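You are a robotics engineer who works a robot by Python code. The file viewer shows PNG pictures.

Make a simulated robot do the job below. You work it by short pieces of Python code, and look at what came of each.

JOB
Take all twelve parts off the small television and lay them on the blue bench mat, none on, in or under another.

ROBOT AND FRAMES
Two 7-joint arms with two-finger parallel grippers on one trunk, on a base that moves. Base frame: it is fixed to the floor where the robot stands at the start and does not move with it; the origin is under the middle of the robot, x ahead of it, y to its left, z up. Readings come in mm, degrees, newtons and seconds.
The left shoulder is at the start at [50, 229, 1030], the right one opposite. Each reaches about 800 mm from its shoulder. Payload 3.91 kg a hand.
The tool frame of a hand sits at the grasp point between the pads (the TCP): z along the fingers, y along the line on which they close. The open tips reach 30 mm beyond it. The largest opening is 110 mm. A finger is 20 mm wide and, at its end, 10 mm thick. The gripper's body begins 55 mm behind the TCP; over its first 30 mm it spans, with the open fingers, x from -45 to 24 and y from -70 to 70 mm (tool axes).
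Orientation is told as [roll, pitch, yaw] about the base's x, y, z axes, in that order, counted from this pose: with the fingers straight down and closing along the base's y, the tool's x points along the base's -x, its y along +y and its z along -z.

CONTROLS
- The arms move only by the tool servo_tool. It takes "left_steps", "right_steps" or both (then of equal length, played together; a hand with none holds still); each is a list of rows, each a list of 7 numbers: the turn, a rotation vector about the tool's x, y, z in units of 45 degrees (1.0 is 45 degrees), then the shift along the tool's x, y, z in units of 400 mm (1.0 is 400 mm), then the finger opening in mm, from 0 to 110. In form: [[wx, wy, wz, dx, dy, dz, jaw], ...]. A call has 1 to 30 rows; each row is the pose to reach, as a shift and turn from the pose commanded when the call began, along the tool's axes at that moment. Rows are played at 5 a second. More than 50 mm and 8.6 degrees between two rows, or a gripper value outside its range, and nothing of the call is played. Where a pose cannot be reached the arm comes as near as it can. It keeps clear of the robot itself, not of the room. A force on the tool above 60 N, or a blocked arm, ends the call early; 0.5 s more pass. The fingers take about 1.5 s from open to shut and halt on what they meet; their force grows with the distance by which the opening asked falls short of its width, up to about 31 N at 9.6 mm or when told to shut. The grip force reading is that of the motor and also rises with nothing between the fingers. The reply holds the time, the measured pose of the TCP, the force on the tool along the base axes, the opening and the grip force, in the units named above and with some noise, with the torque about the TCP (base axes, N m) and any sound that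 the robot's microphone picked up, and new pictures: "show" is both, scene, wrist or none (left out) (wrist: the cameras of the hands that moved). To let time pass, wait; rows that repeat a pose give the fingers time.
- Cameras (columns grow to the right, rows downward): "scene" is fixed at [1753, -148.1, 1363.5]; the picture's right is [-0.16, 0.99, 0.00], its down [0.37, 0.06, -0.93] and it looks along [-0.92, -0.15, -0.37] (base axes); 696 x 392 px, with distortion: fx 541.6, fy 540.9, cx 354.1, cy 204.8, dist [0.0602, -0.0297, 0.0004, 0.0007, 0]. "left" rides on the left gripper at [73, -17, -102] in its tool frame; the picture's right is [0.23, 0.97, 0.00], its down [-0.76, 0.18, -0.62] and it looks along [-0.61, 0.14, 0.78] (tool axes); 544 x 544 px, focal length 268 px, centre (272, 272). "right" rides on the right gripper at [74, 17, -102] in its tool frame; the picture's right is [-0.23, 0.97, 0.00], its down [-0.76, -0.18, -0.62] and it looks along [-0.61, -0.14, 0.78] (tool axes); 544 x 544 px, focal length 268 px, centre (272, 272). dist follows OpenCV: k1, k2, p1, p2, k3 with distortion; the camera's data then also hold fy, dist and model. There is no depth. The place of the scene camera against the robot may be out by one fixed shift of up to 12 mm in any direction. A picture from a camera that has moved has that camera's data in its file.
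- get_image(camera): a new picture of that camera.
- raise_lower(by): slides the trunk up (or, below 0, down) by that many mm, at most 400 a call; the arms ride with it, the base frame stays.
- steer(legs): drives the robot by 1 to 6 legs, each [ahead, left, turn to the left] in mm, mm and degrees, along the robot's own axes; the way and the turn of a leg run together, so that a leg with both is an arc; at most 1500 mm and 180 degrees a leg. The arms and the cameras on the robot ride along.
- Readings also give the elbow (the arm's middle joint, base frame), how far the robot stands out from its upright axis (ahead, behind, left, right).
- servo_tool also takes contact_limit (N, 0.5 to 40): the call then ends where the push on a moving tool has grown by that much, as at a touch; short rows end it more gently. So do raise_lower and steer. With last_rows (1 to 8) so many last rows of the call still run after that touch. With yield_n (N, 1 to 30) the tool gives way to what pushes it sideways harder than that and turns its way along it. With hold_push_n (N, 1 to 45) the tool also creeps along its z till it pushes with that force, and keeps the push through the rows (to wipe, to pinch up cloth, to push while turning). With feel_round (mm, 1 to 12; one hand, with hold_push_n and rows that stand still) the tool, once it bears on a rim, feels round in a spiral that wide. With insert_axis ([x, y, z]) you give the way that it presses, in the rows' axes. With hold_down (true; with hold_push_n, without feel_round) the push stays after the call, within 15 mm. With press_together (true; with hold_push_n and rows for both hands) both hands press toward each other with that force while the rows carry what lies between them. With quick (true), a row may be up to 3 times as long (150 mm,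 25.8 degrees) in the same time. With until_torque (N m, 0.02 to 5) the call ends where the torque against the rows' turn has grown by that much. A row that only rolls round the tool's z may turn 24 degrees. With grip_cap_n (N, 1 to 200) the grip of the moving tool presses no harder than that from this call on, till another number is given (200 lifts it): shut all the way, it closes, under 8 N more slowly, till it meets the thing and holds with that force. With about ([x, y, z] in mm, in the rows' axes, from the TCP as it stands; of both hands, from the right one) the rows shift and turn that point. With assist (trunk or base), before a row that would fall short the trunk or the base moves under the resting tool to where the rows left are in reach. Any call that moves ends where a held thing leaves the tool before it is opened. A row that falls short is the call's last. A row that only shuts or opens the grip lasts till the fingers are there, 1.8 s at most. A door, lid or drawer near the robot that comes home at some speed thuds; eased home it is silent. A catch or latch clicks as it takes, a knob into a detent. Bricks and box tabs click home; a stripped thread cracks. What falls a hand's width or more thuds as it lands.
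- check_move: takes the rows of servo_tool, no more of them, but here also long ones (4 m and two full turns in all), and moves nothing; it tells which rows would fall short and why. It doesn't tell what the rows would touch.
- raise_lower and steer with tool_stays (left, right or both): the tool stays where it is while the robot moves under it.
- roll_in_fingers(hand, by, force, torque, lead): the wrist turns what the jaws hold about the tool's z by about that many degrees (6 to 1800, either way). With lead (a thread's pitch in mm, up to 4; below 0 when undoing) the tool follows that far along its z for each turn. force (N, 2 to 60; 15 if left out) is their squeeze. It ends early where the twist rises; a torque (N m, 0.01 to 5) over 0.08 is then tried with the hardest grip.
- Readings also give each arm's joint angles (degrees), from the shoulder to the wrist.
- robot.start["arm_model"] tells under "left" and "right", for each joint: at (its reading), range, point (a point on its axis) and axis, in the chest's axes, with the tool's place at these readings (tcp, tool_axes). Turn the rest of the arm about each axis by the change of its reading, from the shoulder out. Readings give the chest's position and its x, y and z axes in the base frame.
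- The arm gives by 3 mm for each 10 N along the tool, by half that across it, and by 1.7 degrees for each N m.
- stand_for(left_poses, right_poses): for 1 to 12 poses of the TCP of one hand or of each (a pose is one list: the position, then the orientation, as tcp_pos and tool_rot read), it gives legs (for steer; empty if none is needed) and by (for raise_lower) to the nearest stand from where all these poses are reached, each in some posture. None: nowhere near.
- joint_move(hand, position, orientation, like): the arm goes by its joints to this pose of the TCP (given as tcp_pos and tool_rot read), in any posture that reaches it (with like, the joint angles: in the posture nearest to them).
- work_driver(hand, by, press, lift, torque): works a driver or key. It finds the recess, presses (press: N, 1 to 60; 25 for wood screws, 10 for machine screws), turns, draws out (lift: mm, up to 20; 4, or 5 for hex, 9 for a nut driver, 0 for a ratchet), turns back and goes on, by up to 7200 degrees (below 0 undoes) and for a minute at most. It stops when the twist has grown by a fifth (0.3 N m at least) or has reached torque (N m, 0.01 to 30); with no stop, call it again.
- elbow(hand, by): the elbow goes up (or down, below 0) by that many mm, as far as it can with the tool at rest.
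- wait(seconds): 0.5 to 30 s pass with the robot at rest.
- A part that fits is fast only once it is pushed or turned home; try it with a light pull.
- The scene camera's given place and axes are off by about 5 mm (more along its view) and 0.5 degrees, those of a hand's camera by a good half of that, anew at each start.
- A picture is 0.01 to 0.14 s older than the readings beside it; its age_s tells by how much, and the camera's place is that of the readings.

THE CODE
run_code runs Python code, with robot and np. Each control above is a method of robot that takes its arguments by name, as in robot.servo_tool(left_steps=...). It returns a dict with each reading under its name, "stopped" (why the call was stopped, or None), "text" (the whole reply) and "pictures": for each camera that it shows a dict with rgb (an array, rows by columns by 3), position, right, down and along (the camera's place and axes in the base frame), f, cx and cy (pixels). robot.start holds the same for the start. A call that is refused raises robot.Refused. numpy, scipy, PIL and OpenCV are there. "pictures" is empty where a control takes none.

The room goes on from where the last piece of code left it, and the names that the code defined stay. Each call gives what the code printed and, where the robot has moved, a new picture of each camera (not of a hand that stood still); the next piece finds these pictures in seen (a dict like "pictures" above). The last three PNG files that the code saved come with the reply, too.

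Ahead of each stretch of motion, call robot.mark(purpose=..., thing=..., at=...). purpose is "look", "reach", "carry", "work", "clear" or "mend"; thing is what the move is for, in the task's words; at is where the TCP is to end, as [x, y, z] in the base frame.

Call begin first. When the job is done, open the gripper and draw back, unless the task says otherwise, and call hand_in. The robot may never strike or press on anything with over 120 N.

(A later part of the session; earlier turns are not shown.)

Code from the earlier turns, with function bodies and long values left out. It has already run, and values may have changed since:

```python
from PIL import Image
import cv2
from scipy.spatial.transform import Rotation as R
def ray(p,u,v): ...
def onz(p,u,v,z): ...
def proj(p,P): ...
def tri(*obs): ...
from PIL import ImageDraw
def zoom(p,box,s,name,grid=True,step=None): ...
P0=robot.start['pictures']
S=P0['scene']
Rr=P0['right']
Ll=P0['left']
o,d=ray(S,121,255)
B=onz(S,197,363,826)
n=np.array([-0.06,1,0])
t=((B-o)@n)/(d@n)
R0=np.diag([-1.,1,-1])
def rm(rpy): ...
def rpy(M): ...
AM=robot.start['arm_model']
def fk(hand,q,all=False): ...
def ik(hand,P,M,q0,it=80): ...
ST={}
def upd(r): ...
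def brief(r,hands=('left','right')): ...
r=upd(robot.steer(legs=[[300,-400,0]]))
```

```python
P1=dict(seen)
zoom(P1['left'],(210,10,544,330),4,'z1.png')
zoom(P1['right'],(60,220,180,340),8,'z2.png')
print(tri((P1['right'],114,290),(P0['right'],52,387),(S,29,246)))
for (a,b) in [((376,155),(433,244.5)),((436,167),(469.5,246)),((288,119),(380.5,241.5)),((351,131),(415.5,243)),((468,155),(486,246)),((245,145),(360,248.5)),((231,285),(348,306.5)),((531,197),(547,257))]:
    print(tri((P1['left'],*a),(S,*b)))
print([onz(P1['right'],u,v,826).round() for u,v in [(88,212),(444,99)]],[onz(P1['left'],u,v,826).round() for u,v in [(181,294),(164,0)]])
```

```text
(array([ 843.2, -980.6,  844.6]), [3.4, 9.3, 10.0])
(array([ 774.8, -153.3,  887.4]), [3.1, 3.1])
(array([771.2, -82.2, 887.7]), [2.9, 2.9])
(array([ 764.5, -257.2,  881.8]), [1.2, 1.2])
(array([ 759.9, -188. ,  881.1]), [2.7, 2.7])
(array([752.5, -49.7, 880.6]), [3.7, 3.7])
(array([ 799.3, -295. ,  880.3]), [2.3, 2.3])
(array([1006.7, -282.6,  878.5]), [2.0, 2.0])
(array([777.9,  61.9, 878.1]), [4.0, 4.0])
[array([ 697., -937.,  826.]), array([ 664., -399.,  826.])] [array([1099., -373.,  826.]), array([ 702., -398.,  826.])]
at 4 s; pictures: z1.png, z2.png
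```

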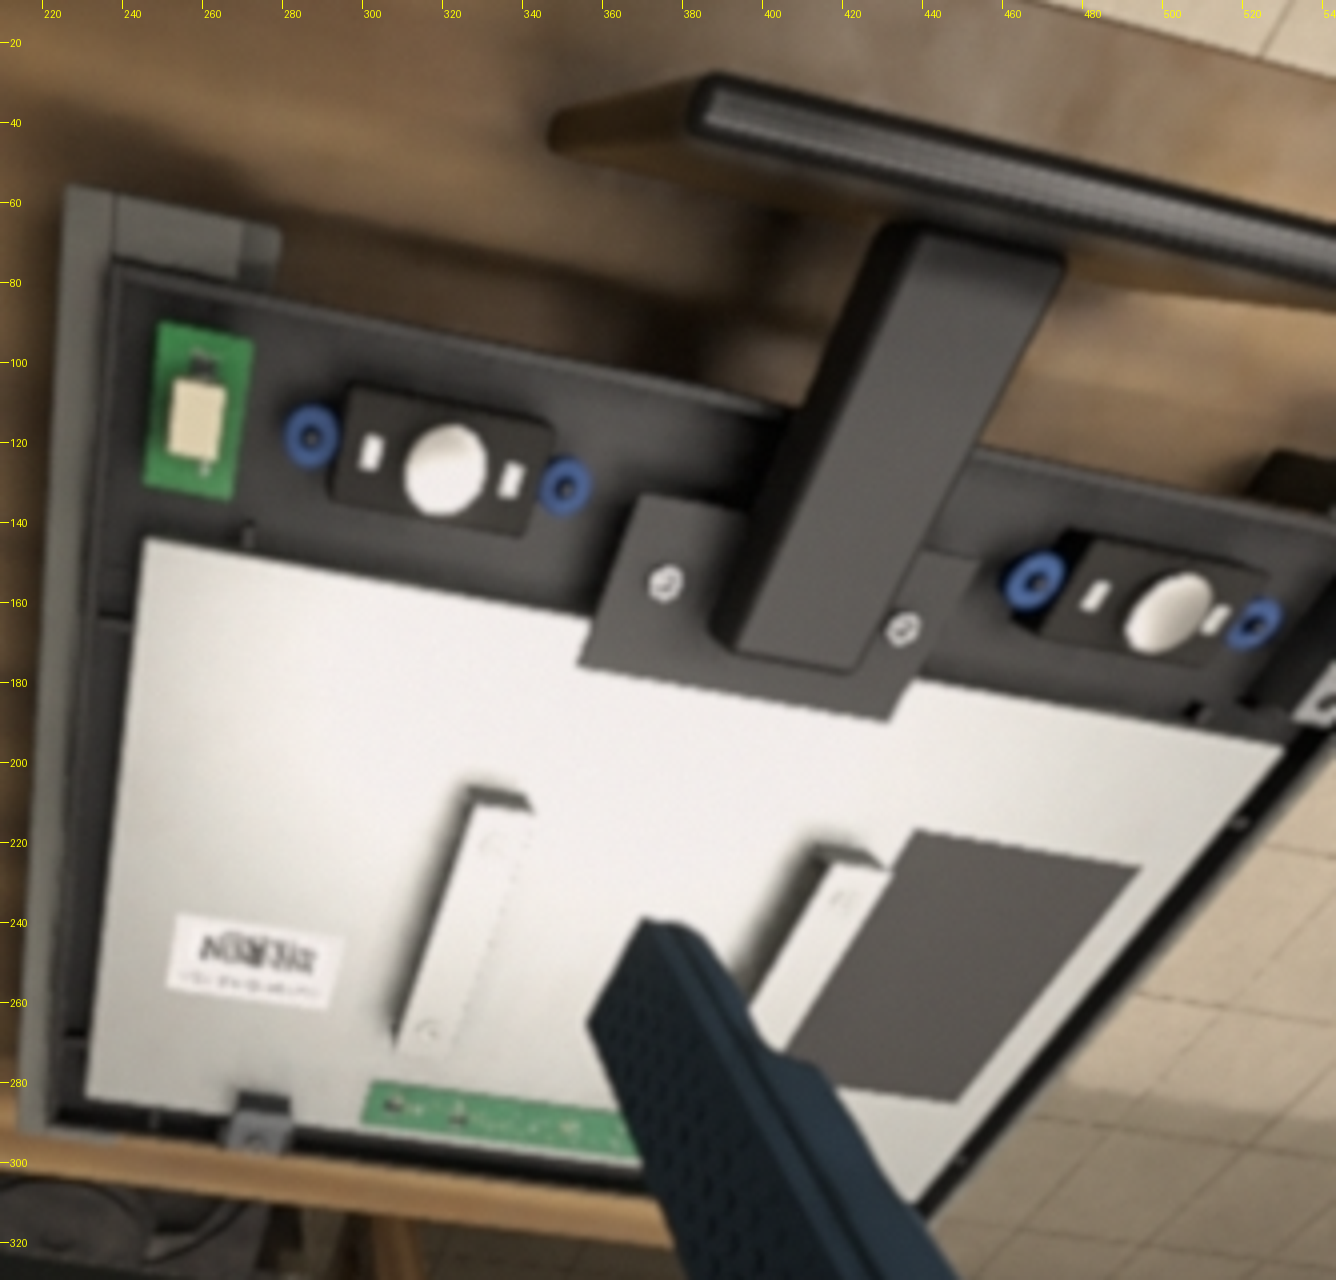

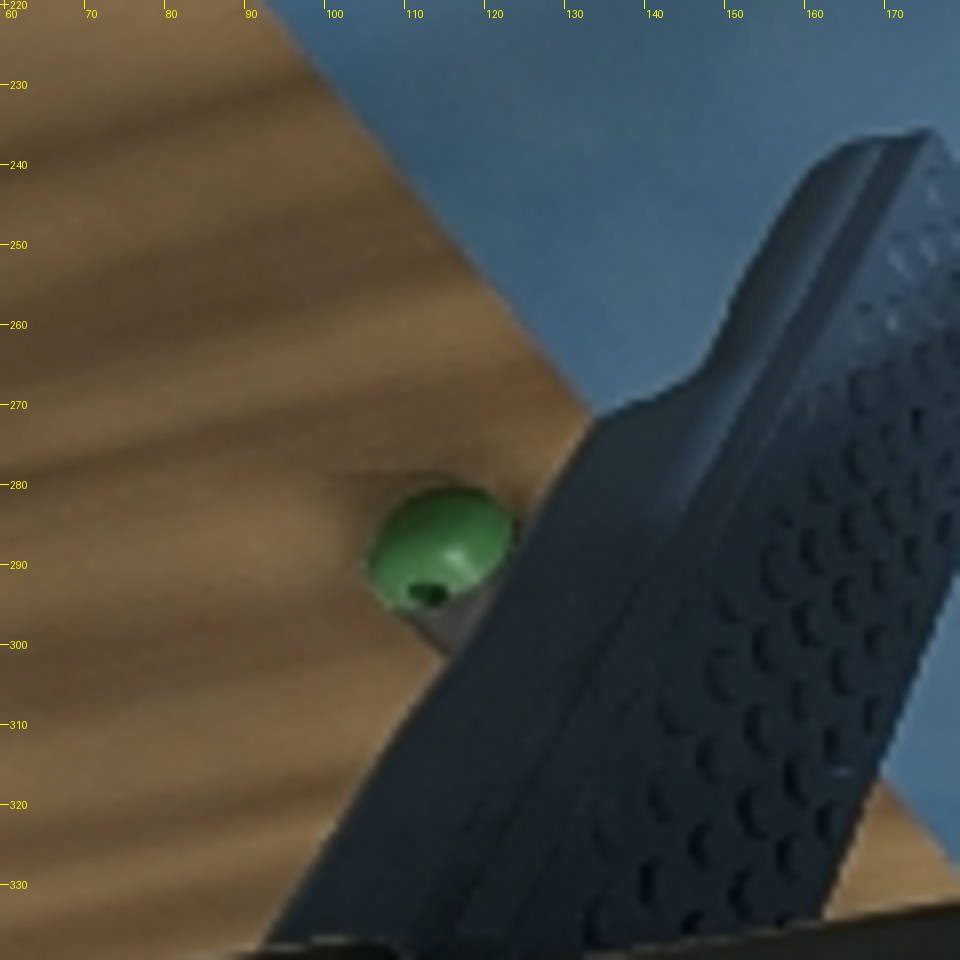

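```python
from scipy.spatial.transform import Slerp
from scipy.ndimage import gaussian_filter1d
JAW={'left':110.,'right':110.}
def pose(h): return np.array(ST[h+'_tcp_pos'],float), rm(ST[h+'_tool_rot'])
def ang(A,B): return np.degrees(R.from_matrix(A.T@B).magnitude())
def plan(start,wps,v=42,w=7.2,blend=0.9,n=None,ease=2.0):
    """start=(P,M,jaw); wps=[(P,M,jaw[,speed])]; returns list of (P,M,jaw), rounded corners, eased ends"""
    pts=[start]; T=[0.]
    for wp in wps:
        P,M,j=wp[:3]; a=pts[-1]
        P=a[0] if P is None else np.array(P,float); M=a[1] if M is None else (np.array(M) if np.ndim(M)==2 else rm(M)); j=a[2] if j is None else j
        vv=wp[3] if len(wp)>3 else v
        T.append(T[-1]+max(np.linalg.norm(P-a[0])/vv,ang(a[1],M)/w,abs(j-a[2])/16,0.05)); pts.append((P,M,j))
    T=np.array(T); dt=0.02; ts=np.arange(-4*blend,T[-1]+4*blend,dt); tc=np.clip(ts,0,T[-1])
    X=np.stack([np.interp(tc,T,[p[0][k] for p in pts]) for k in range(3)],1)
    Jw=np.interp(tc,T,[p[2] for p in pts])
    Q=Slerp(T,R.from_matrix([p[1] for p in pts]))(tc).as_quat()
    for i in range(1,len(Q)):
        if Q[i]@Q[i-1]<0: Q[i]=-Q[i]
    k=int(ease/dt/2)*2+1; ker=np.ones(k)/k
    sm=lambda A:np.stack([np.convolve(np.pad(A[:,c],k//2,mode='edge'),ker,'valid') for c in range(A.shape[1])],1)
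    X=sm(X);Q=sm(Q);Jw=sm(Jw[:,None])[:,0]
    t0,t1=-ease/2,T[-1]+ease/2
    N=n or int(np.ceil(t1-t0))
    out=[]
    for t in np.linspace(t0,t1,N+1)[1:]:
        i=min(np.searchsorted(ts,t),len(ts)-1); out.append((X[i],R.from_quat(Q[i]).as_matrix(),float(Jw[i])))
    out[-1]=pts[-1]
    return out
def torows(P0_,M0_,seq):
    return [[*(np.degrees(R.from_matrix(M0_.T@M).as_rotvec())/45),*(M0_.T@(P-P0_)/400),float(np.clip(j,0,110))] for P,M,j in seq]
def chest():
    return np.array(ST['chest position']),np.array(ST['chest axes']).T
def prep(left=None,right=None,**pk):
    W={h:w for h,w in(('left',left),('right',right)) if w}
    seq={h:plan((*pose(h),JAW[h]),W[h],**pk) for h in W}
    N=max(len(s) for s in seq.values())
    if len(W)>1:
        pk2=dict(pk);pk2['n']=N; seq={h:plan((*pose(h),JAW[h]),W[h],**pk2) for h in W}
    return seq,{h+'_steps':[[float(x) for x in r] for r in torows(*pose(h),seq[h])] for h in W}
def chk(left=None,right=None,**pk):
    seq,rows=prep(left,right,**pk); N=len(next(iter(rows.values())))
    if N>30:
        idx=np.linspace(0,N-1,30).round().astype(int); rows={k:[v[i] for i in idx] for k,v in rows.items()}
    t=robot.check_move(**rows)['text']; print(N,'rows:',t); return t
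def go(left=None,right=None,kw=None,quiet=False,**pk):
    seq,rows=prep(left,right,**pk); N=len(next(iter(rows.values()))); kw=kw or {}
    base={h:pose(h) for h in seq}; i=0
    while i<N:
        m=min(30,N-i)
        rows={h+'_steps':[[float(x) for x in r] for r in torows(*base[h],seq[h][i:i+m])] for h in seq}
        r=upd(robot.servo_tool(**rows,**kw))
        for h in seq: base[h]=seq[h][i+m-1][:2]; JAW[h]=seq[h][i+m-1][2]
        i+=m
        if r['stopped']: break
    if not quiet: brief(r,tuple(seq)); 
    extra=[l for l in r['text'].split('\n') if not l.startswith(('t:','left_','right_','trunk travel','robot x','stands out','chest'))]
    if extra: print(' >>',extra)
    return r
wp=[([930,-700,1120],[0,-45,0],110)]
t=chk(right=wp)
```

```text
9 rows: every row is in reach
at 4 s; pictures: scene
```

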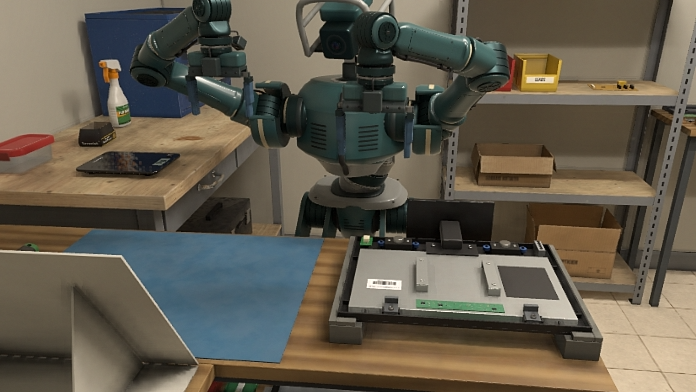

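```python
robot.mark(purpose='look',thing='card with the parts list',at=[930,-700,1120])
r=go(right=wp)
p=robot.get_image(camera='right')['pictures']['right']; PC=p
Image.fromarray(p['rgb'][:340][::-1,::-1]).resize((1632,1020),Image.LANCZOS).save('z1.png')
```

```text
t 6.4 stopped None base [299.9, -398.2, -0.2] chest [299.4, -393.4, 1031.2]
  right [928.3, -701.3, 1119.9] [0.3, -45.1, -0.1] F [-0.9, -0.2, 0.3] M [-0.01, 0.02, 0.05] w 110.0 g 0.0 q [121.2, 46.3, -97.1, 76.4, -95.5, 71.0, -148.3]
 >> ["right joints allow a turn about the tool's z of: [320.0, -20.0]"]
at 6 s; pictures: scene, right, z1.png
```

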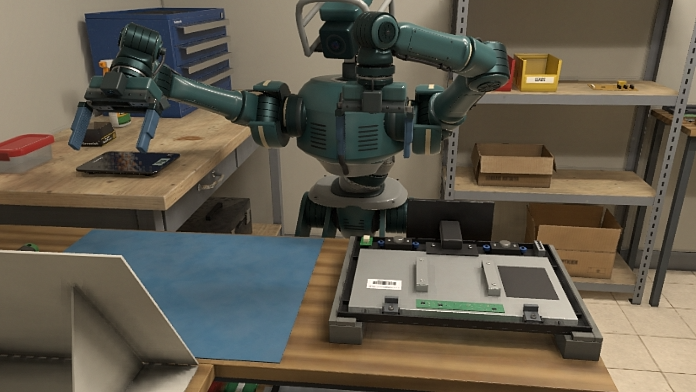

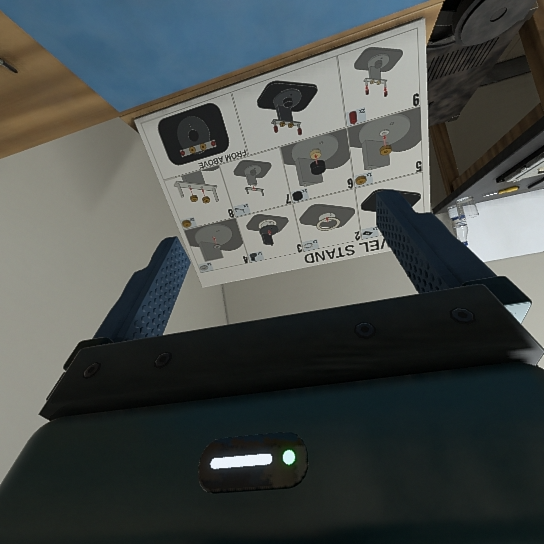

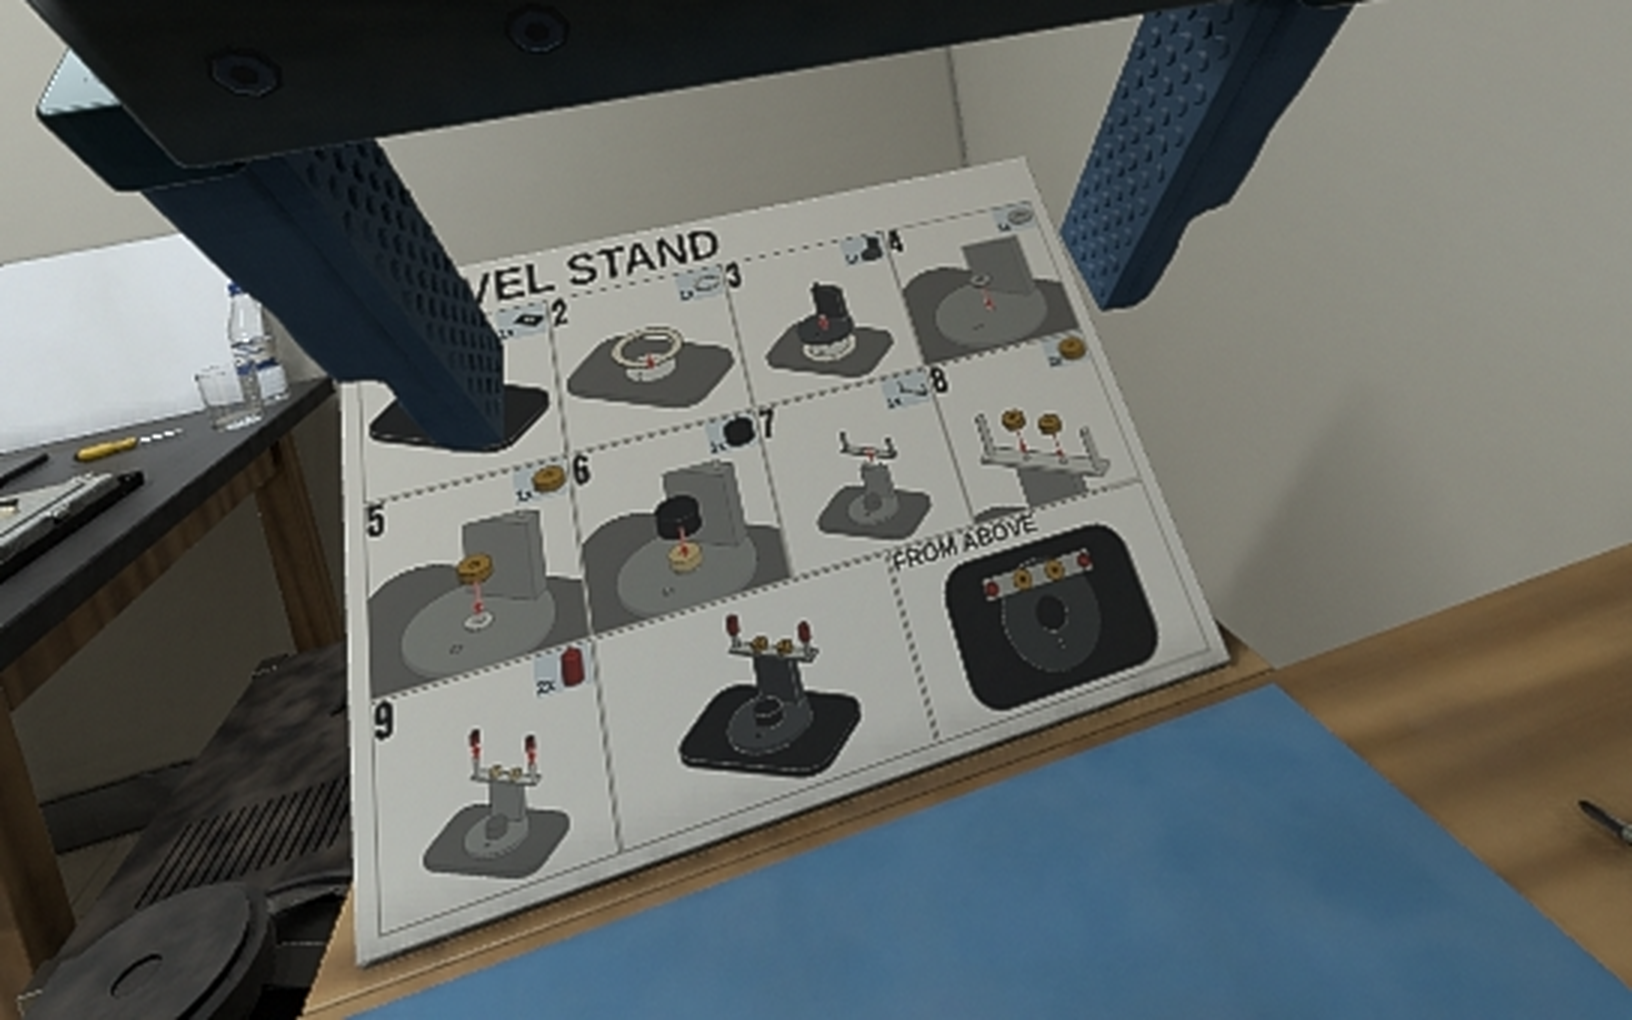

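```python
zoom(PC,(0,30,80,110),10,'z1.png')
for z in (830,835,841): print(z,onz(PC,17,72,z).round(),onz(PC,2,60,z).round(), onz(P1['right'],114,290,z).round())
print([onz(PC,u,v,826).round() for u,v in [(118,111.5)]])
for yaw in (0,):
    print(robot.stand_for(right_poses=[[925,-975,858,0,0,yaw],[925,-975,950,0,0,yaw]])['text'])
    print(robot.stand_for(right_poses=[[925,-975,858,0,-15,yaw]])['text'])
    print(robot.stand_for(right_poses=[[925,-975,858,0,-30,yaw]])['text'])
print(robot.stand_for(left_poses=[[987,11,1060,0,0,0],[1000,-210,1060,0,0,0],[773,-153,1060,0,0,0]])['text'])
print(robot.stand_for(left_poses=[[987,11,910,0,0,0],[1000,-210,910,0,0,0],[773,-153,910,0,0,0],[800,-500,860,0,0,0]])['text'])
```

```text
830 [1039. -971.  830.] [1024. -970.  830.] [ 856. -993.  830.]
835 [1035. -966.  835.] [1020. -966.  835.] [ 853. -988.  835.]
841 [1031. -961.  841.] [1016. -960.  841.] [ 848. -982.  841.]
[array([1132., -916.,  826.])]
legs: [[0.0, -150.0, 0.0], [0.0, 0.0, 30.0]]
by: 0.0
legs: [[0.0, -150.0, 0.0], [0.0, 0.0, 30.0]]
by: 0.0
legs: [[0.0, -150.0, 0.0], [0.0, 0.0, 15.0]]
by: 0.0
legs: [[0.0, 150.0, 0.0], [0.0, 0.0, -60.0]]
by: 200.0
legs: [[0.0, 150.0, 0.0], [0.0, 0.0, -60.0]]
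by: 0.0
at 6 s; pictures: scene, z1.png
```

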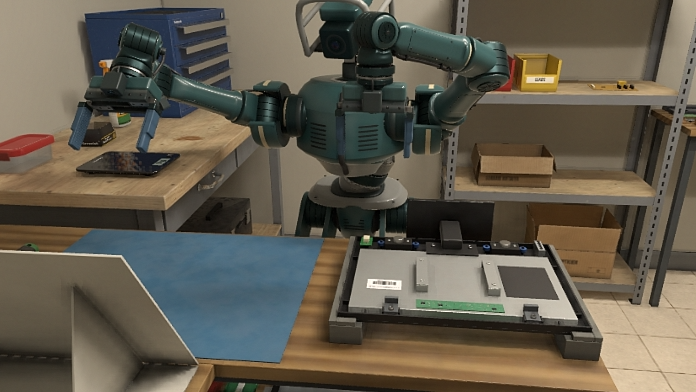

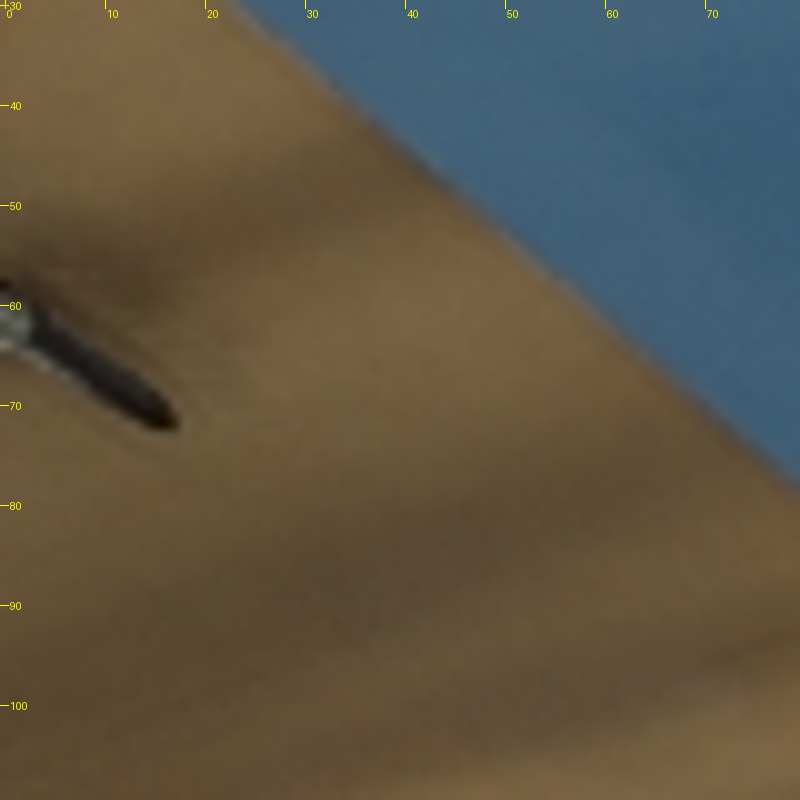

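```python
robot.mark(purpose='reach',thing='screwdriver',at=[915,-973,858])
r=upd(robot.steer(legs=[[0,-125,15]])); brief(r); print(r['right_elbow'],r['stands out'])
wp=[([905,-974,965],[0,0,5],64)]
t=chk(right=wp)
if 'every row is in reach' in t:
    r=go(right=wp); print(r['right_elbow'])
```

```text
t 8.4 stopped None base [315.9, -520.3, 15.0] chest [316.8, -518.2, 1029.8]
  left [765.0, -268.1, 1093.6] [0.0, -0.1, 15.0] F [-0.5, -0.1, -0.5] M [0.0, 0.02, -0.03] w 110.0 g 0.0 q [125.8, 22.4, -100.8, 70.0, -60.0, 104.3, -131.7]
  right [1002.7, -653.4, 1121.3] [0.4, -45.1, 14.6] F [1.0, 0.2, -0.9] M [-0.03, 0.04, -0.01] w 110.0 g 0.1 q [121.1, 46.3, -97.1, 76.5, -95.5, 71.0, -148.3]
[666.9, -880.0, 1150.6] [657.0, 295.0, 398.0, 503.0]
11 rows: right hand would fall short: row 9, 10, 11 (row 9: joint 7 at its end (1 is at the shoulder); short by 35.0 mm and 4.0 degrees; another posture of the arm reaches the last pose; with assist the robot looks for a place from which the rows are in reach)
at 8 s; pictures: scene, right, left
```

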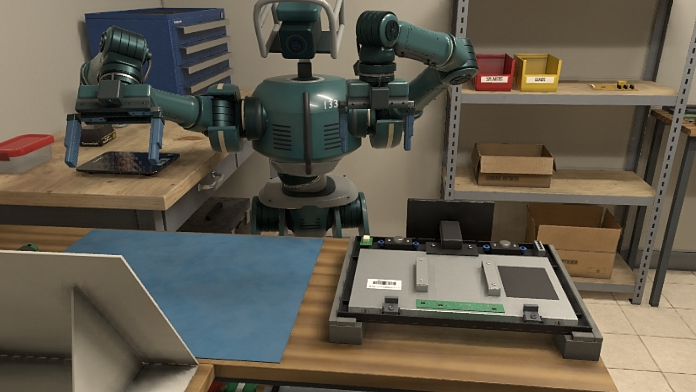

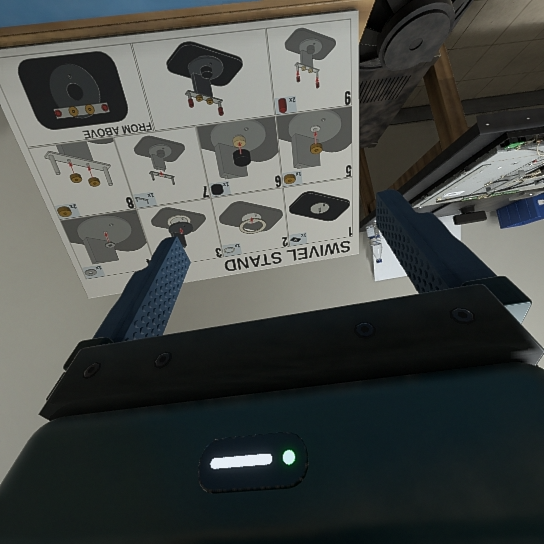

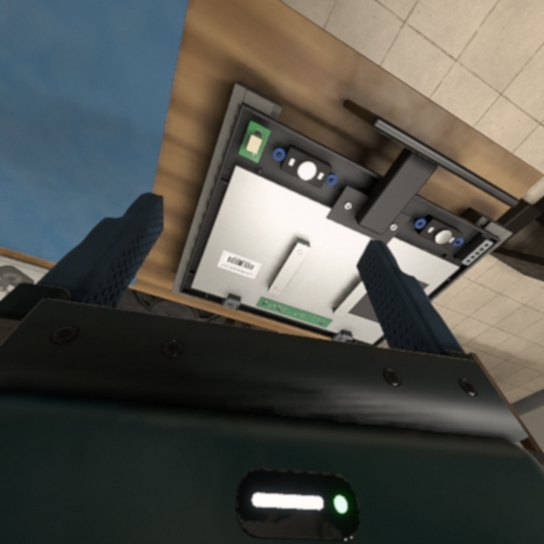

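```python
P2=dict(seen)
wp=[([950,-815,1060],[0,-22,-80],90),([915,-974,965],[0,0,-175],64)]
t=chk(right=wp,w=8.2)
def tochest(P,M,ch=None):
    c,C=ch or chest(); return C.T@(np.array(P,float)-c),C.T@M
def simpath(h,q,seq,ch=None):
    worst=0
    for P,M,j in seq:
        q,e=ik(h,*tochest(P,M,ch),q,30); worst=max(worst,e)
    return q,worst
seq,_=prep(right=wp,w=8.2)
qR,e=simpath('right',ST['right_joint angles'],seq['right']); print(qR.round(),e)
print(fk('right',ST['right_joint angles'])[0],tochest(*pose('right'))[0])
```

```text
26 rows: right hand would fall short: row 24 (row 24: joint 7 at its end (1 is at the shoulder); short by 9.0 mm and 185.0 degrees; another posture of the arm reaches the last pose; with assist the robot looks for a place from which the rows are in reach)
[ 115.   66. -105.   53.  -87.  103.   -4.] 0.21542312844760242
[ 629.04424313 -306.62707823   89.6344171 ] [ 628.08032 -307.06161   91.51352]
at 8 s; pictures: scene
```

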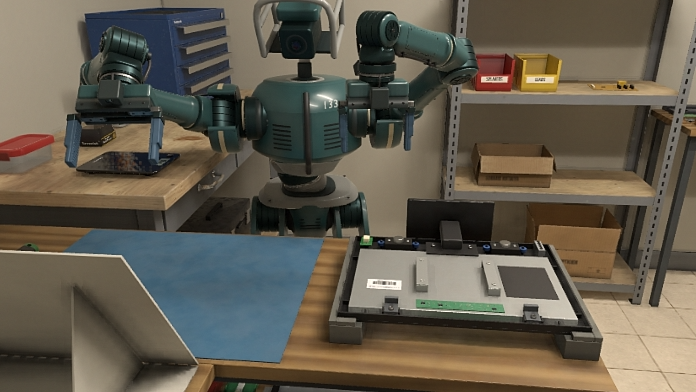

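```python
def torows(P0_,M0_,seq):
    out=[];prev=np.zeros(3)
    for P,M,j in seq:
        rv=np.degrees(R.from_matrix(M0_.T@M).as_rotvec()); n=np.linalg.norm(rv)
        if n>90:
            alt=rv-360*rv/n
            if np.linalg.norm(alt-prev)<np.linalg.norm(rv-prev): rv=alt
        prev=rv; out.append([*(rv/45),*(M0_.T@(P-P0_)/400),float(np.clip(j,0,110))])
    return out
t=chk(right=wp,w=8.2)
if 'every row is in reach' in t:
    r=go(right=wp,w=8.2); print(r['right_elbow'])
```

```text
26 rows: every row is in reach
t 14.0 stopped None base [315.9, -520.6, 15.0] chest [316.1, -519.0, 1028.8]
  right [916.0, -973.8, 963.5] [0.1, -0.1, -174.8] F [0.3, 0.2, -0.5] M [0.02, 0.02, -0.01] w 68.1 g 0.1 q [118.0, 65.2, -109.7, 52.5, -84.8, 101.7, -4.4]
 >> ["right joints allow a turn about the tool's z of: [170.0, -160.0]"]
[620.6, -956.6, 1093.6]
at 14 s; pictures: scene, right
```

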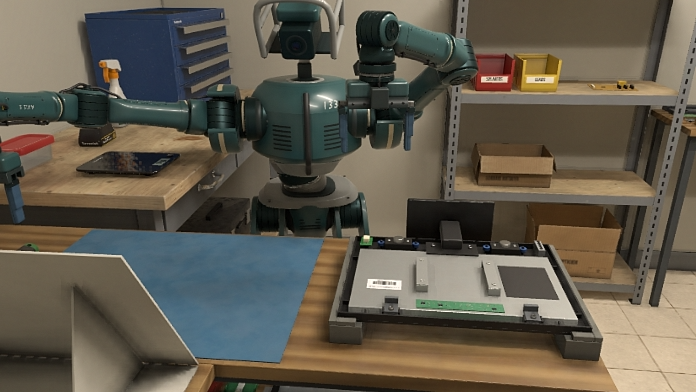

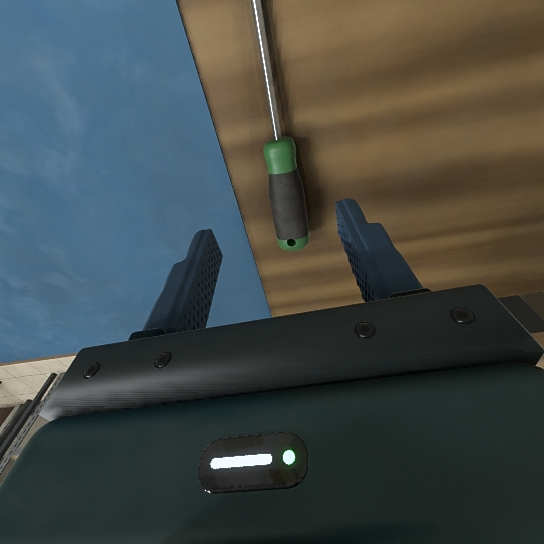

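```python
PD=robot.get_image(camera='right')['pictures']['right']
zoom(PD,(220,100,350,270),7,'z1.png')
print('hole',tri((PD,291,242.5),(P1['right'],113,293.5)), tri((PD,291,242.5),(S,29,244.5)))
for z in (836,841):
    print(z,[onz(PD,u,v,z).round(1) for u,v in [(293,252),(279,140),(257,0),(270,200),(305,195),(263,153),(296,147),(268,176),(298,170)]])
print('mat edge',[onz(PD,u,v,827).round(1) for u,v in [(176,0),(271,317)]])
def ortho(p,z,x0,x1,y0,y1,s,name=None,step=10,marks=()):
    # top view: picture up = +x, picture left = +y
    xs=x1-(np.arange(int((x1-x0)*s))+.5)/s; ys=y1-(np.arange(int((y1-y0)*s))+.5)/s
    Y,X=np.meshgrid(ys,xs); uv=proj(p,np.stack([X.ravel(),Y.ravel(),np.full(X.size,z)],1)).reshape(*X.shape,2).astype(np.float32)
    a=cv2.remap(p['rgb'],uv[...,0],uv[...,1],cv2.INTER_CUBIC); im=Image.fromarray(a); d=ImageDraw.Draw(im)
    for x in range(-(-x0//step)*step,x1,step): v=(x1-x)*s; d.line([(0,v),(10,v)],fill=(255,255,0)); d.text((12,v-5),str(x),fill=(255,255,0))
    for y in range(-(-y0//step)*step,y1,step): u=(y1-y)*s; d.line([(u,0),(u,10)],fill=(255,255,0)); d.text((u-10,12),str(y),fill=(255,255,0))
    for m in marks: u=(y1-m[1])*s;v=(x1-m[0])*s; d.line([(u-6,v),(u+6,v)],fill=(255,0,0)); d.line([(u,v-6),(u,v+6)],fill=(255,0,0))
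    if name: im.save(name)
    return im
ortho(PD,840,820,1040,-1030,-920,5,'z2.png');
```

```text
hole (array([ 850.1, -982.2,  849. ]), [0.9, 0.9]) (array([ 851.5, -981. ,  858.4]), [3.8, 3.8])
836 [array([ 829.2, -983.9,  836. ]), array([ 937.8, -982.5,  836. ]), array([1017.6, -978.8,  836. ]), array([ 889.2, -968.3,  836. ]), array([  889.4, -1000.2,   836. ]), array([ 930. , -968.4,  836. ]), array([ 930.8, -995.5,  836. ]), array([ 910.9, -969.7,  836. ]), array([ 912.4, -995.6,  836. ])]
841 [array([ 832.6, -983.9,  841. ]), array([ 938.9, -982.6,  841. ]), array([1017. , -978.9,  841. ]), array([ 891.3, -968.6,  841. ]), array([ 891.6, -999.8,  841. ]), array([ 931.2, -968.7,  841. ]), array([ 932. , -995.2,  841. ]), array([ 912.6, -970. ,  841. ]), array([ 914. , -995.4,  841. ])]
mat edge [array([1025.8, -927.8,  827. ]), array([ 723.2, -945.6,  827. ])]
at 14 s; pictures: z1.png, z2.png
```

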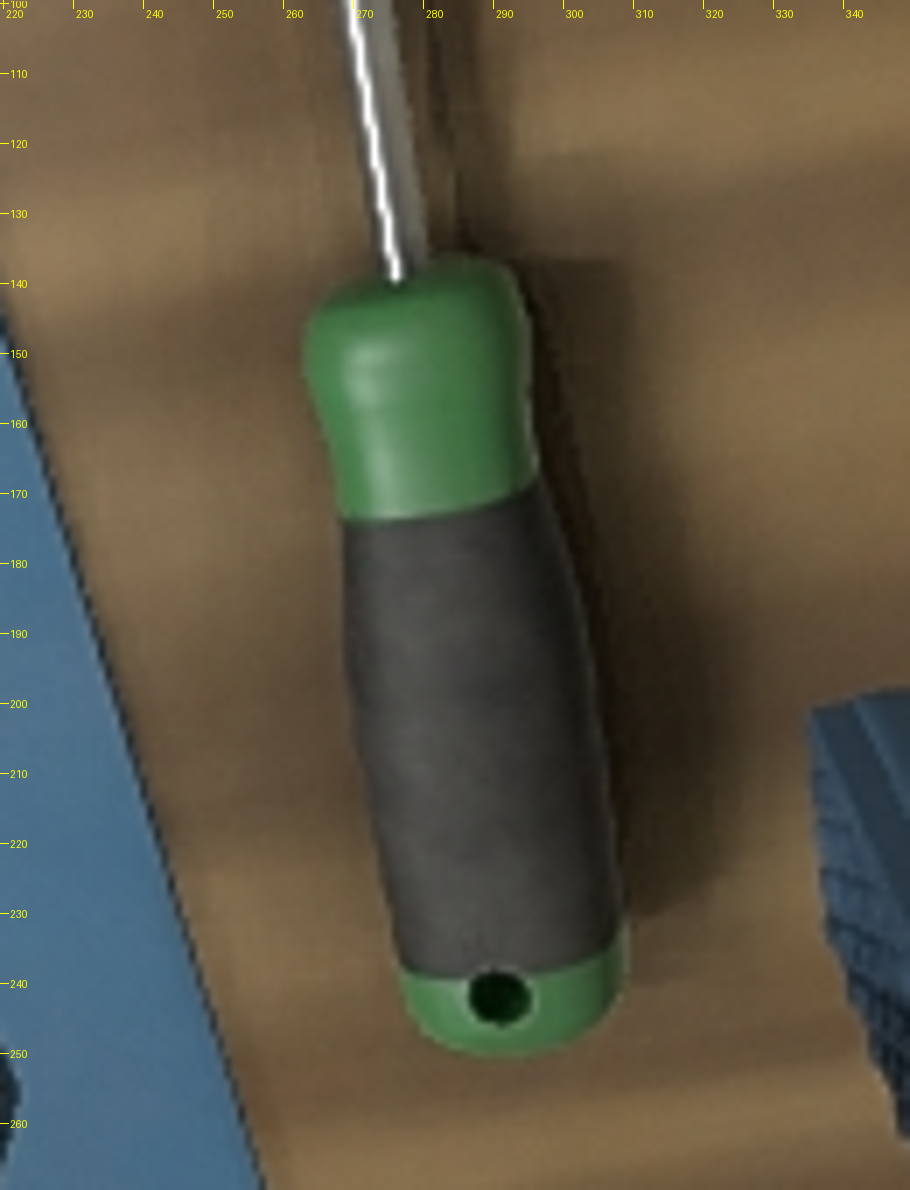

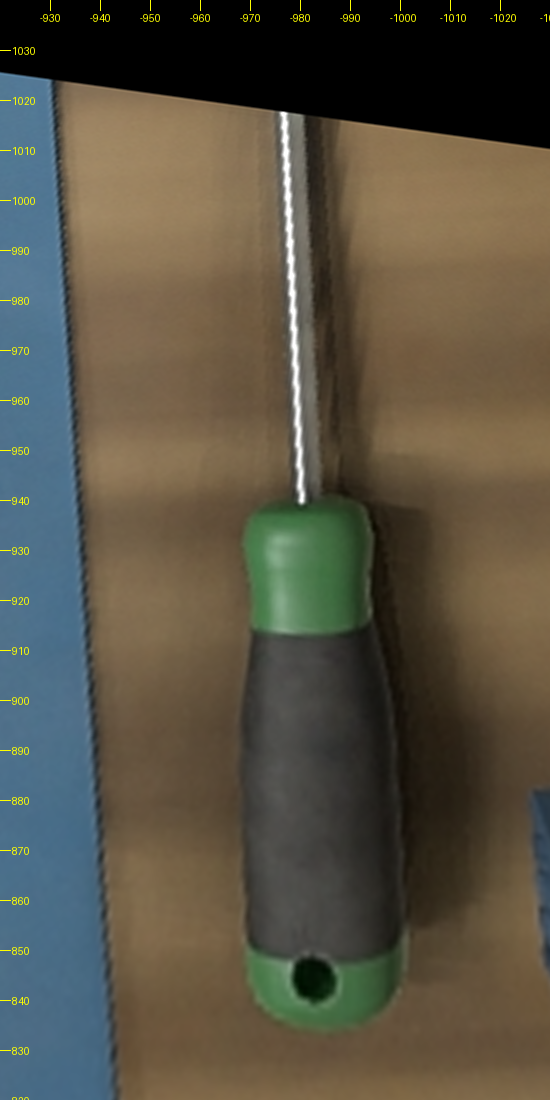

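```python
def sheet(items,name,h=12,s=12,cols=5):
    W=(2*h+1)*s; rows=-(-len(items)//cols); im=Image.new('RGB',(W*min(cols,len(items)),W*rows)); 
    for i,(p,u,v,*lab) in enumerate(items):
        M=np.array([[1/s,0,u-h-0.5+0.5/s],[0,1/s,v-h-0.5+0.5/s]])
        a=cv2.warpAffine(p['rgb'],M,(W,W),flags=cv2.INTER_CUBIC|cv2.WARP_INVERSE_MAP)
        t=Image.fromarray(a); d=ImageDraw.Draw(t); c=W/2
        for k in (-1,1):
            d.line([(c+k*8,c),(c+k*30,c)],fill=(255,0,0)); d.line([(c,c+k*8),(c,c+k*30)],fill=(255,0,0))
        d.text((3,3),f"{i} {lab[0] if lab else ''} {u:.1f},{v:.1f}",fill=(255,255,0)); im.paste(t,((i%cols)*W,(i//cols)*W))
    im.save(name)
sheet([(P0['right'],230,307),(P1['right'],444,99),(S,323.5,238.5),(P1['right'],88,212),(S,92,228.5),(PC,118,111.5),(P1['left'],181,294),(S,279,362),(P0['left'],229,220),(P2['left'],*proj(P2['left'],[620,90,820]))],'z1.png')
print(tri((P0['right'],230,307),(P1['right'],444,99)))
for z in (812,816,820,824):
    a,b=onz(PD,176,0,z),onz(PD,271,317,z); n=np.cross(b-a,[0,0,1]); n/=np.linalg.norm(n)
    print(z,(onz(P1['right'],88,212,z)-a)@n,(onz(PC,118,111.5,z)-a)@n,(onz(S,92,228.5,z)-a)@n, onz(P0['right'],230,307,z).round(1),onz(P1['right'],444,99,z).round(1))
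```

```text
(array([ 666.4, -393.5,  817.3]), [0.9, 0.9])
812 -5.548981896238779 -8.434046929606641 -26.37046455380404 [ 672.5 -395.6  812. ] [ 666.8 -391.6  812. ]
816 -1.261948272140947 -4.372230246326841 -19.982801806049185 [ 668.7 -393.8  816. ] [ 665.9 -393.6  816. ]
820 3.0250853519569962 -0.31041356304688456 -13.595139058294233 [ 664.8 -392.   820. ] [ 665.  -395.6  820. ]
824 7.312118976054824 3.751403120232977 -7.207476310539392 [ 661.  -390.2  824. ] [ 664.1 -397.6  824. ]
at 14 s; pictures: z1.png
```

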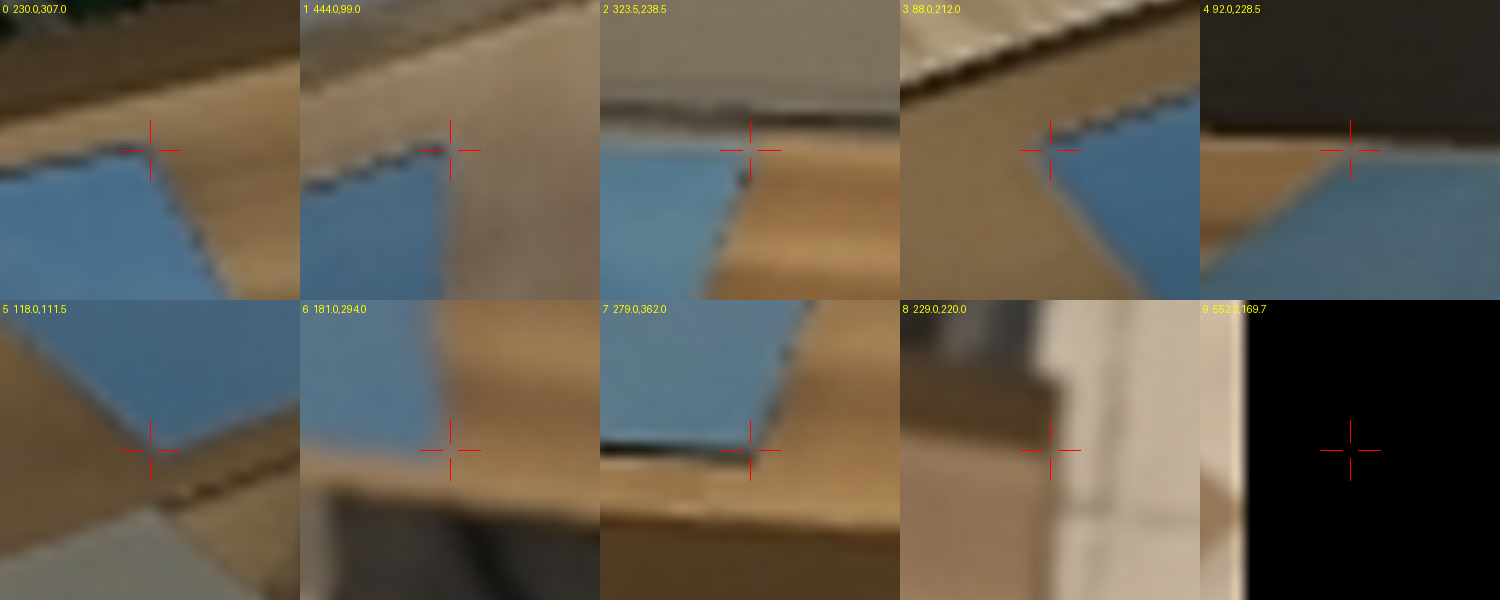

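```python
def grip(h,w,n=1,**kw):
    r=upd(robot.servo_tool(**{h+'_steps':[[0,0,0,0,0,0,float(w)]]*n},**kw)); JAW[h]=float(w); brief(r,(h,))
    extra=[l for l in r['text'].split('\n') if not l.startswith(('t:','left_','right_','trunk travel','robot x','stands out','chest'))]
    if extra: print(' >>',extra)
    return r
a,b=onz(PD,279,140,833),onz(PD,257,0,831); print(a,b)
robot.mark(purpose='reach',thing='screwdriver',at=[920,-982.5,853])
r=go(right=[([920,-982.5,895],[0,0,-178],54,35),([920,-982.5,853],[0,0,-178],50,22)])
if not r['stopped'] and abs(r['right_contact_force'][2])<8:
    r=grip('right',0)
```

```text
[ 937.15798655 -982.52766367  833.        ] [1018.2446279 -978.7332596  831.       ]
t 15.8 stopped None base [315.9, -520.6, 15.0] chest [316.1, -519.0, 1028.8]
  right [919.6, -983.7, 854.4] [-0.2, 0.2, -178.2] F [0.5, -0.3, -0.2] M [0.0, -0.03, -0.01] w 50.2 g 0.0 q [104.2, 68.7, -110.0, 55.0, -81.8, 87.3, -1.6]
 >> ["right joints allow a turn about the tool's z of: [170.0, -170.0]"]
t 16.6 stopped None base [315.9, -520.6, 15.0] chest [316.1, -519.0, 1028.8]
  right [919.7, -983.6, 854.7] [-0.2, 0.2, -178.2] F [-0.6, 1.5, 0.2] M [0.03, -0.03, 0.0] w 26.1 g 30.4 q [104.2, 68.7, -109.9, 55.1, -81.8, 87.3, -1.6]
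 >> ["right joints allow a turn about the tool's z of: [170.0, -170.0]"]
at 17 s; pictures: scene, right
```

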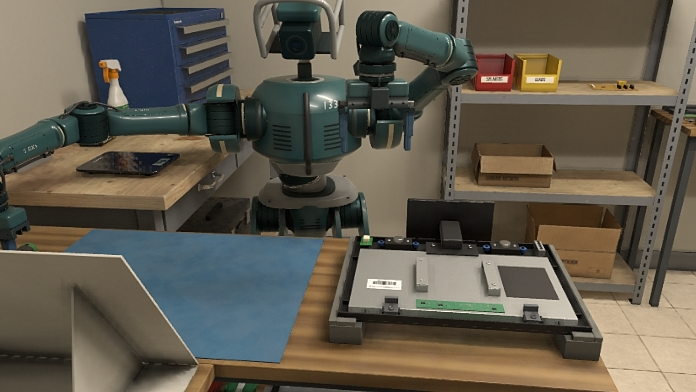

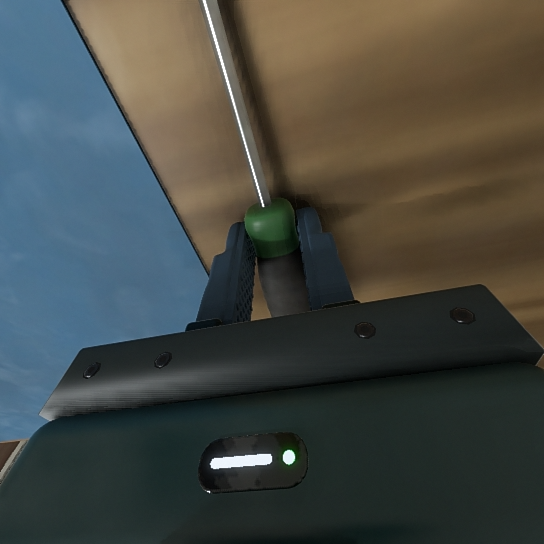

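```python
PICK=(pose('right'),ST['robot x, y, heading']); PG=seen['right']
c,C=chest()
def margin(h,q):
    rg=np.array(AM[h]['range']); return np.minimum(q-rg[:,0],rg[:,1]-q).min()
def frameR(d,zhint):
    z=np.array(zhint,float); z-=d*(z@d); z/=np.linalg.norm(z); return np.stack([d,np.cross(z,d),z],1)
res=[]
Pr,Mr=pose('right'); Pl,Ml=pose('left')
for dz in (-0.3,-0.55,-0.75):
  for az in (-90,-60,-30):
    d=C@np.array([np.cos(np.radians(az))*np.sqrt(1-dz*dz),np.sin(np.radians(az))*np.sqrt(1-dz*dz),dz])
    for zh in ([0,0,-1],[0.5,0.5,-1],[1,0.7,-0.7]):
      MR=frameR(d,C@np.array(zh))
      for px,py in ((450,-80),(520,-120)):
        G=c+C@np.array([px,py,-10])    # point on the driver's axis under the right TCP
        PR=G-MR[:,2]*20
        seq=plan((Pr,Mr,0),[(Pr+[0,0,90],None,0),(PR,MR,0)],v=90,w=20,ease=0.5)
        qR,eR=simpath('right',ST['right_joint angles'],seq)
        if eR>2: continue
        for sgn in (1,-1):
            y=MR[:,1]*sgn; ML=np.stack([np.cross(y,d),y,d],1); PL=G-d*52
            if sgn==1 or True:
                seq=plan((Pl,Ml,0),[(PL-d*90,ML,0),(PL,ML,0)],v=90,w=20,ease=0.5)
                qL,eL=simpath('left',ST['left_joint angles'],seq)
                if eL<2: res.append((min(margin('left',qL),margin('right',qR)),dz,az,zh,px,py,sgn,round(ang(Mr,MR)),round(ang(Ml,ML)),qR.round(),qL.round()))
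res.sort(key=lambda r:-r[0])
for r_ in res[:25]: print(r_)
```

```text
(np.float64(39.33551039408985), -0.75, -90, [0, 0, -1], 450, -80, 1, 89, 97, array([ 116.,   50., -100.,  101.,  -38.,   60.,  133.]), array([ 125.,   24., -106.,   90.,  -36.,   54.,  -36.]))
(np.float64(36.54631813196426), -0.75, -60, [0.5, 0.5, -1], 520, -120, 1, 87, 88, array([109.,  57., -98.,  99., -43.,  46., 108.]), array([ 127.,   14., -108.,   86.,  -58.,   45.,  -34.]))
(np.float64(36.37889840713018), -0.55, -90, [0, 0, -1], 520, -120, 1, 83, 103, array([ 116.,   39., -100.,   78.,  -46.,   79.,  129.]), array([ 111.,   20., -101.,   75.,  -30.,   49.,  -51.]))
(np.float64(33.61737580917599), -0.75, -90, [0, 0, -1], 520, -120, 1, 89, 97, array([111.,  45., -98.,  81., -36.,  70., 122.]), array([ 118.,   11., -103.,   66.,  -35.,   62.,  -43.]))
(np.float64(31.415794832805446), -0.55, -30, [1, 0.7, -0.7], 520, -120, 1, 87, 91, array([ 97.,  63., -92., 105., -27.,  31.,  63.]), array([ 136.,    8., -114.,  105., -110.,   44.,   11.]))
(np.float64(31.204163812516214), -0.55, -60, [0.5, 0.5, -1], 520, -120, 1, 74, 98, array([114.,  52., -99.,  98., -55.,  54., 112.]), array([ 129.,   20., -116.,   99.,  -69.,   21.,  -19.]))
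(np.float64(30.25273069865227), -0.55, -90, [0, 0, -1], 450, -80, 1, 83, 103, array([ 120.,   43., -101.,   97.,  -47.,   71.,  142.]), array([ 118.,   32., -104.,   98.,  -31.,   41.,  -45.]))
(np.float64(28.607399062302022), -0.55, -30, [0.5, 0.5, -1], 520, -120, -1, 60, 90, array([106.,  46., -93.,  81., -36.,  70.,  75.]), array([ 124.,   12., -101.,  105., -115.,   56., -143.]))
(np.float64(28.12471442342533), -0.75, -30, [1, 0.7, -0.7], 520, -120, 1, 104, 75, array([ 88.,  66., -88., 110., -11.,  19.,  58.]), array([ 135.,    5., -111.,   90.,  -79.,   51.,  -29.]))
(np.float64(27.656062173251485), -0.75, -60, [0, 0, -1], 450, -80, 1, 67, 124, array([110.,  37., -98.,  79., -28.,  86., 103.]), array([ 142.,   21., -118.,  106.,  -51.,   35.,   11.]))
(np.float64(27.57977811966866), -0.75, -60, [0.5, 0.5, -1], 450, -80, 1, 87, 88, array([ 115.,   60., -102.,  116.,  -51.,   37.,  124.]), array([ 135.,   24., -110.,  106.,  -62.,   42.,  -23.]))
(np.float64(26.866662712437986), -0.3, -90, [0, 0, -1], 520, -120, 1, 79, 110, array([ 119.,   31., -101.,   75.,  -55.,   88.,  134.]), array([101.,  26., -95.,  81., -20.,  39., -65.]))
(np.float64(26.80603275100134), -0.55, -30, [0.5, 0.5, -1], 520, -120, 1, 60, 117, array([106.,  46., -93.,  81., -36.,  70.,  75.]), array([ 142.,    5., -120.,  105., -107.,   37.,   47.]))
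(np.float64(26.314761757728533), -0.55, -60, [0.5, 0.5, -1], 450, -80, 1, 74, 98, array([ 120.,   54., -100.,  114.,  -61.,   49.,  128.]), array([ 138.,   29., -119.,  118.,  -84.,   19.,    0.]))
(np.float64(26.314606258134006), -0.55, -60, [0, 0, -1], 450, -80, -1, 57, 81, array([115.,  34., -99.,  81., -38.,  88., 109.]), array([ 113.,   35.,  -91.,  118.,  -97.,   41., -144.]))
(np.float64(26.028429344751455), -0.75, -30, [0.5, 0.5, -1], 520, -120, 1, 77, 104, array([101.,  51., -92.,  83., -25.,  64.,  76.]), array([ 140.,    3., -116.,   90.,  -72.,   46.,    3.]))
(np.float64(25.032589765731046), -0.75, -90, [0.5, 0.5, -1], 520, -120, 1, 101, 75, array([ 118.,   56., -104.,  106.,  -63.,   42.,  147.]), array([115.,  11., -99.,  66., -40.,  64., -67.]))
(np.float64(24.168536211358116), -0.3, -90, [0, 0, -1], 450, -80, 1, 79, 110, array([ 123.,   34., -101.,   92.,  -53.,   82.,  148.]), array([106.,  39., -99., 103., -21.,  31., -62.]))
(np.float64(24.117406565745142), -0.3, -60, [1, 0.7, -0.7], 520, -120, 1, 82, 91, array([ 116.,   59., -103.,  120., -104.,   36.,  145.]), array([ 109.,   30., -101.,  108., -127.,   20.,   -4.]))
(np.float64(23.908675603589415), -0.55, -60, [1, 0.7, -0.7], 520, -120, 1, 92, 79, array([ 117.,   62., -108.,  119.,  -96.,   24.,  148.]), array([ 124.,   22., -109.,   99.,  -77.,   26.,  -41.]))
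(np.float64(21.843492269519245), -0.55, -30, [0.5, 0.5, -1], 450, -80, -1, 60, 90, array([111.,  52., -95., 101., -39.,  60.,  85.]), array([ 128.,   20.,  -99.,  122., -115.,   62., -135.]))
(np.float64(21.822541808373032), -0.55, -30, [0.5, 0.5, -1], 450, -80, 1, 60, 117, array([111.,  52., -95., 101., -39.,  60.,  85.]), array([ 148.,   14., -116.,  122., -111.,   43.,   55.]))
(np.float64(21.705765202154396), -0.55, -30, [1, 0.7, -0.7], 450, -80, 1, 87, 91, array([ 105.,   67., -100.,  122.,  -38.,   18.,   78.]), array([ 142.,   16., -111.,  122., -112.,   49.,   20.]))
(np.float64(21.60542152213816), -0.75, -30, [0.5, 0.5, -1], 450, -80, 1, 77, 104, array([105.,  57., -95., 104., -27.,  51.,  84.]), array([ 148.,   11., -115.,  109.,  -75.,   45.,   13.]))
(np.float64(21.4972262505556), -0.55, -90, [0.5, 0.5, -1], 520, -120, 1, 92, 85, array([ 121.,   49., -102.,  103.,  -70.,   56.,  151.]), array([109.,  20., -96.,  75., -35.,  50., -72.]))
at 17 s; pictures: none, as the robot has not moved
```

```python
dz,az=-0.75,-60
d=C@np.array([np.cos(np.radians(az))*np.sqrt(1-dz*dz),np.sin(np.radians(az))*np.sqrt(1-dz*dz),dz])
MR=frameR(d,C@np.array([0.5,0.5,-1])); G=c+C@np.array([520,-120,-10]); PR=G-MR[:,2]*20
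y=MR[:,1]; ML=np.stack([np.cross(y,d),y,d],1); PL=G-d*52
HO=dict(d=d,MR=MR,ML=ML,G=G,PR=PR,PL=PL,chest=chest())
wr=[(Pr+[-5,5,80],None,0,30),(PR,MR,0)]; wl=[(PL-d*85,ML,62)]
t=chk(left=wl,right=wr)
if 'every row is in reach' in t:
    robot.mark(purpose='carry',thing='screwdriver',at=[float(x) for x in PR])
    r=go(left=wl,right=wr)
```

```text
17 rows: every row is in reach
t 20.5 stopped None base [315.9, -520.6, 15.0] chest [316.1, -519.9, 1030.8]
  left [783.6, -439.4, 1121.8] [-29.7, 30.4, 86.3] F [-0.9, -0.5, 0.0] M [-0.02, 0.01, -0.01] w 61.7 g 0.0 q [133.6, 22.2, -104.3, 90.1, -53.6, 52.8, -35.1]
  right [847.7, -515.3, 1025.9] [-40.2, -48.5, 134.9] F [-0.4, -0.4, -0.5] M [0.01, -0.02, 0.03] w 26.0 g 30.8 q [111.1, 56.1, -101.3, 98.8, -40.4, 45.0, 106.0]
 >> ["left joints allow a turn about the tool's z of: [140.0, -250.0]", "right joints allow a turn about the tool's z of: [100.0, -290.0]"]
at 20 s; pictures: scene, right, left
```

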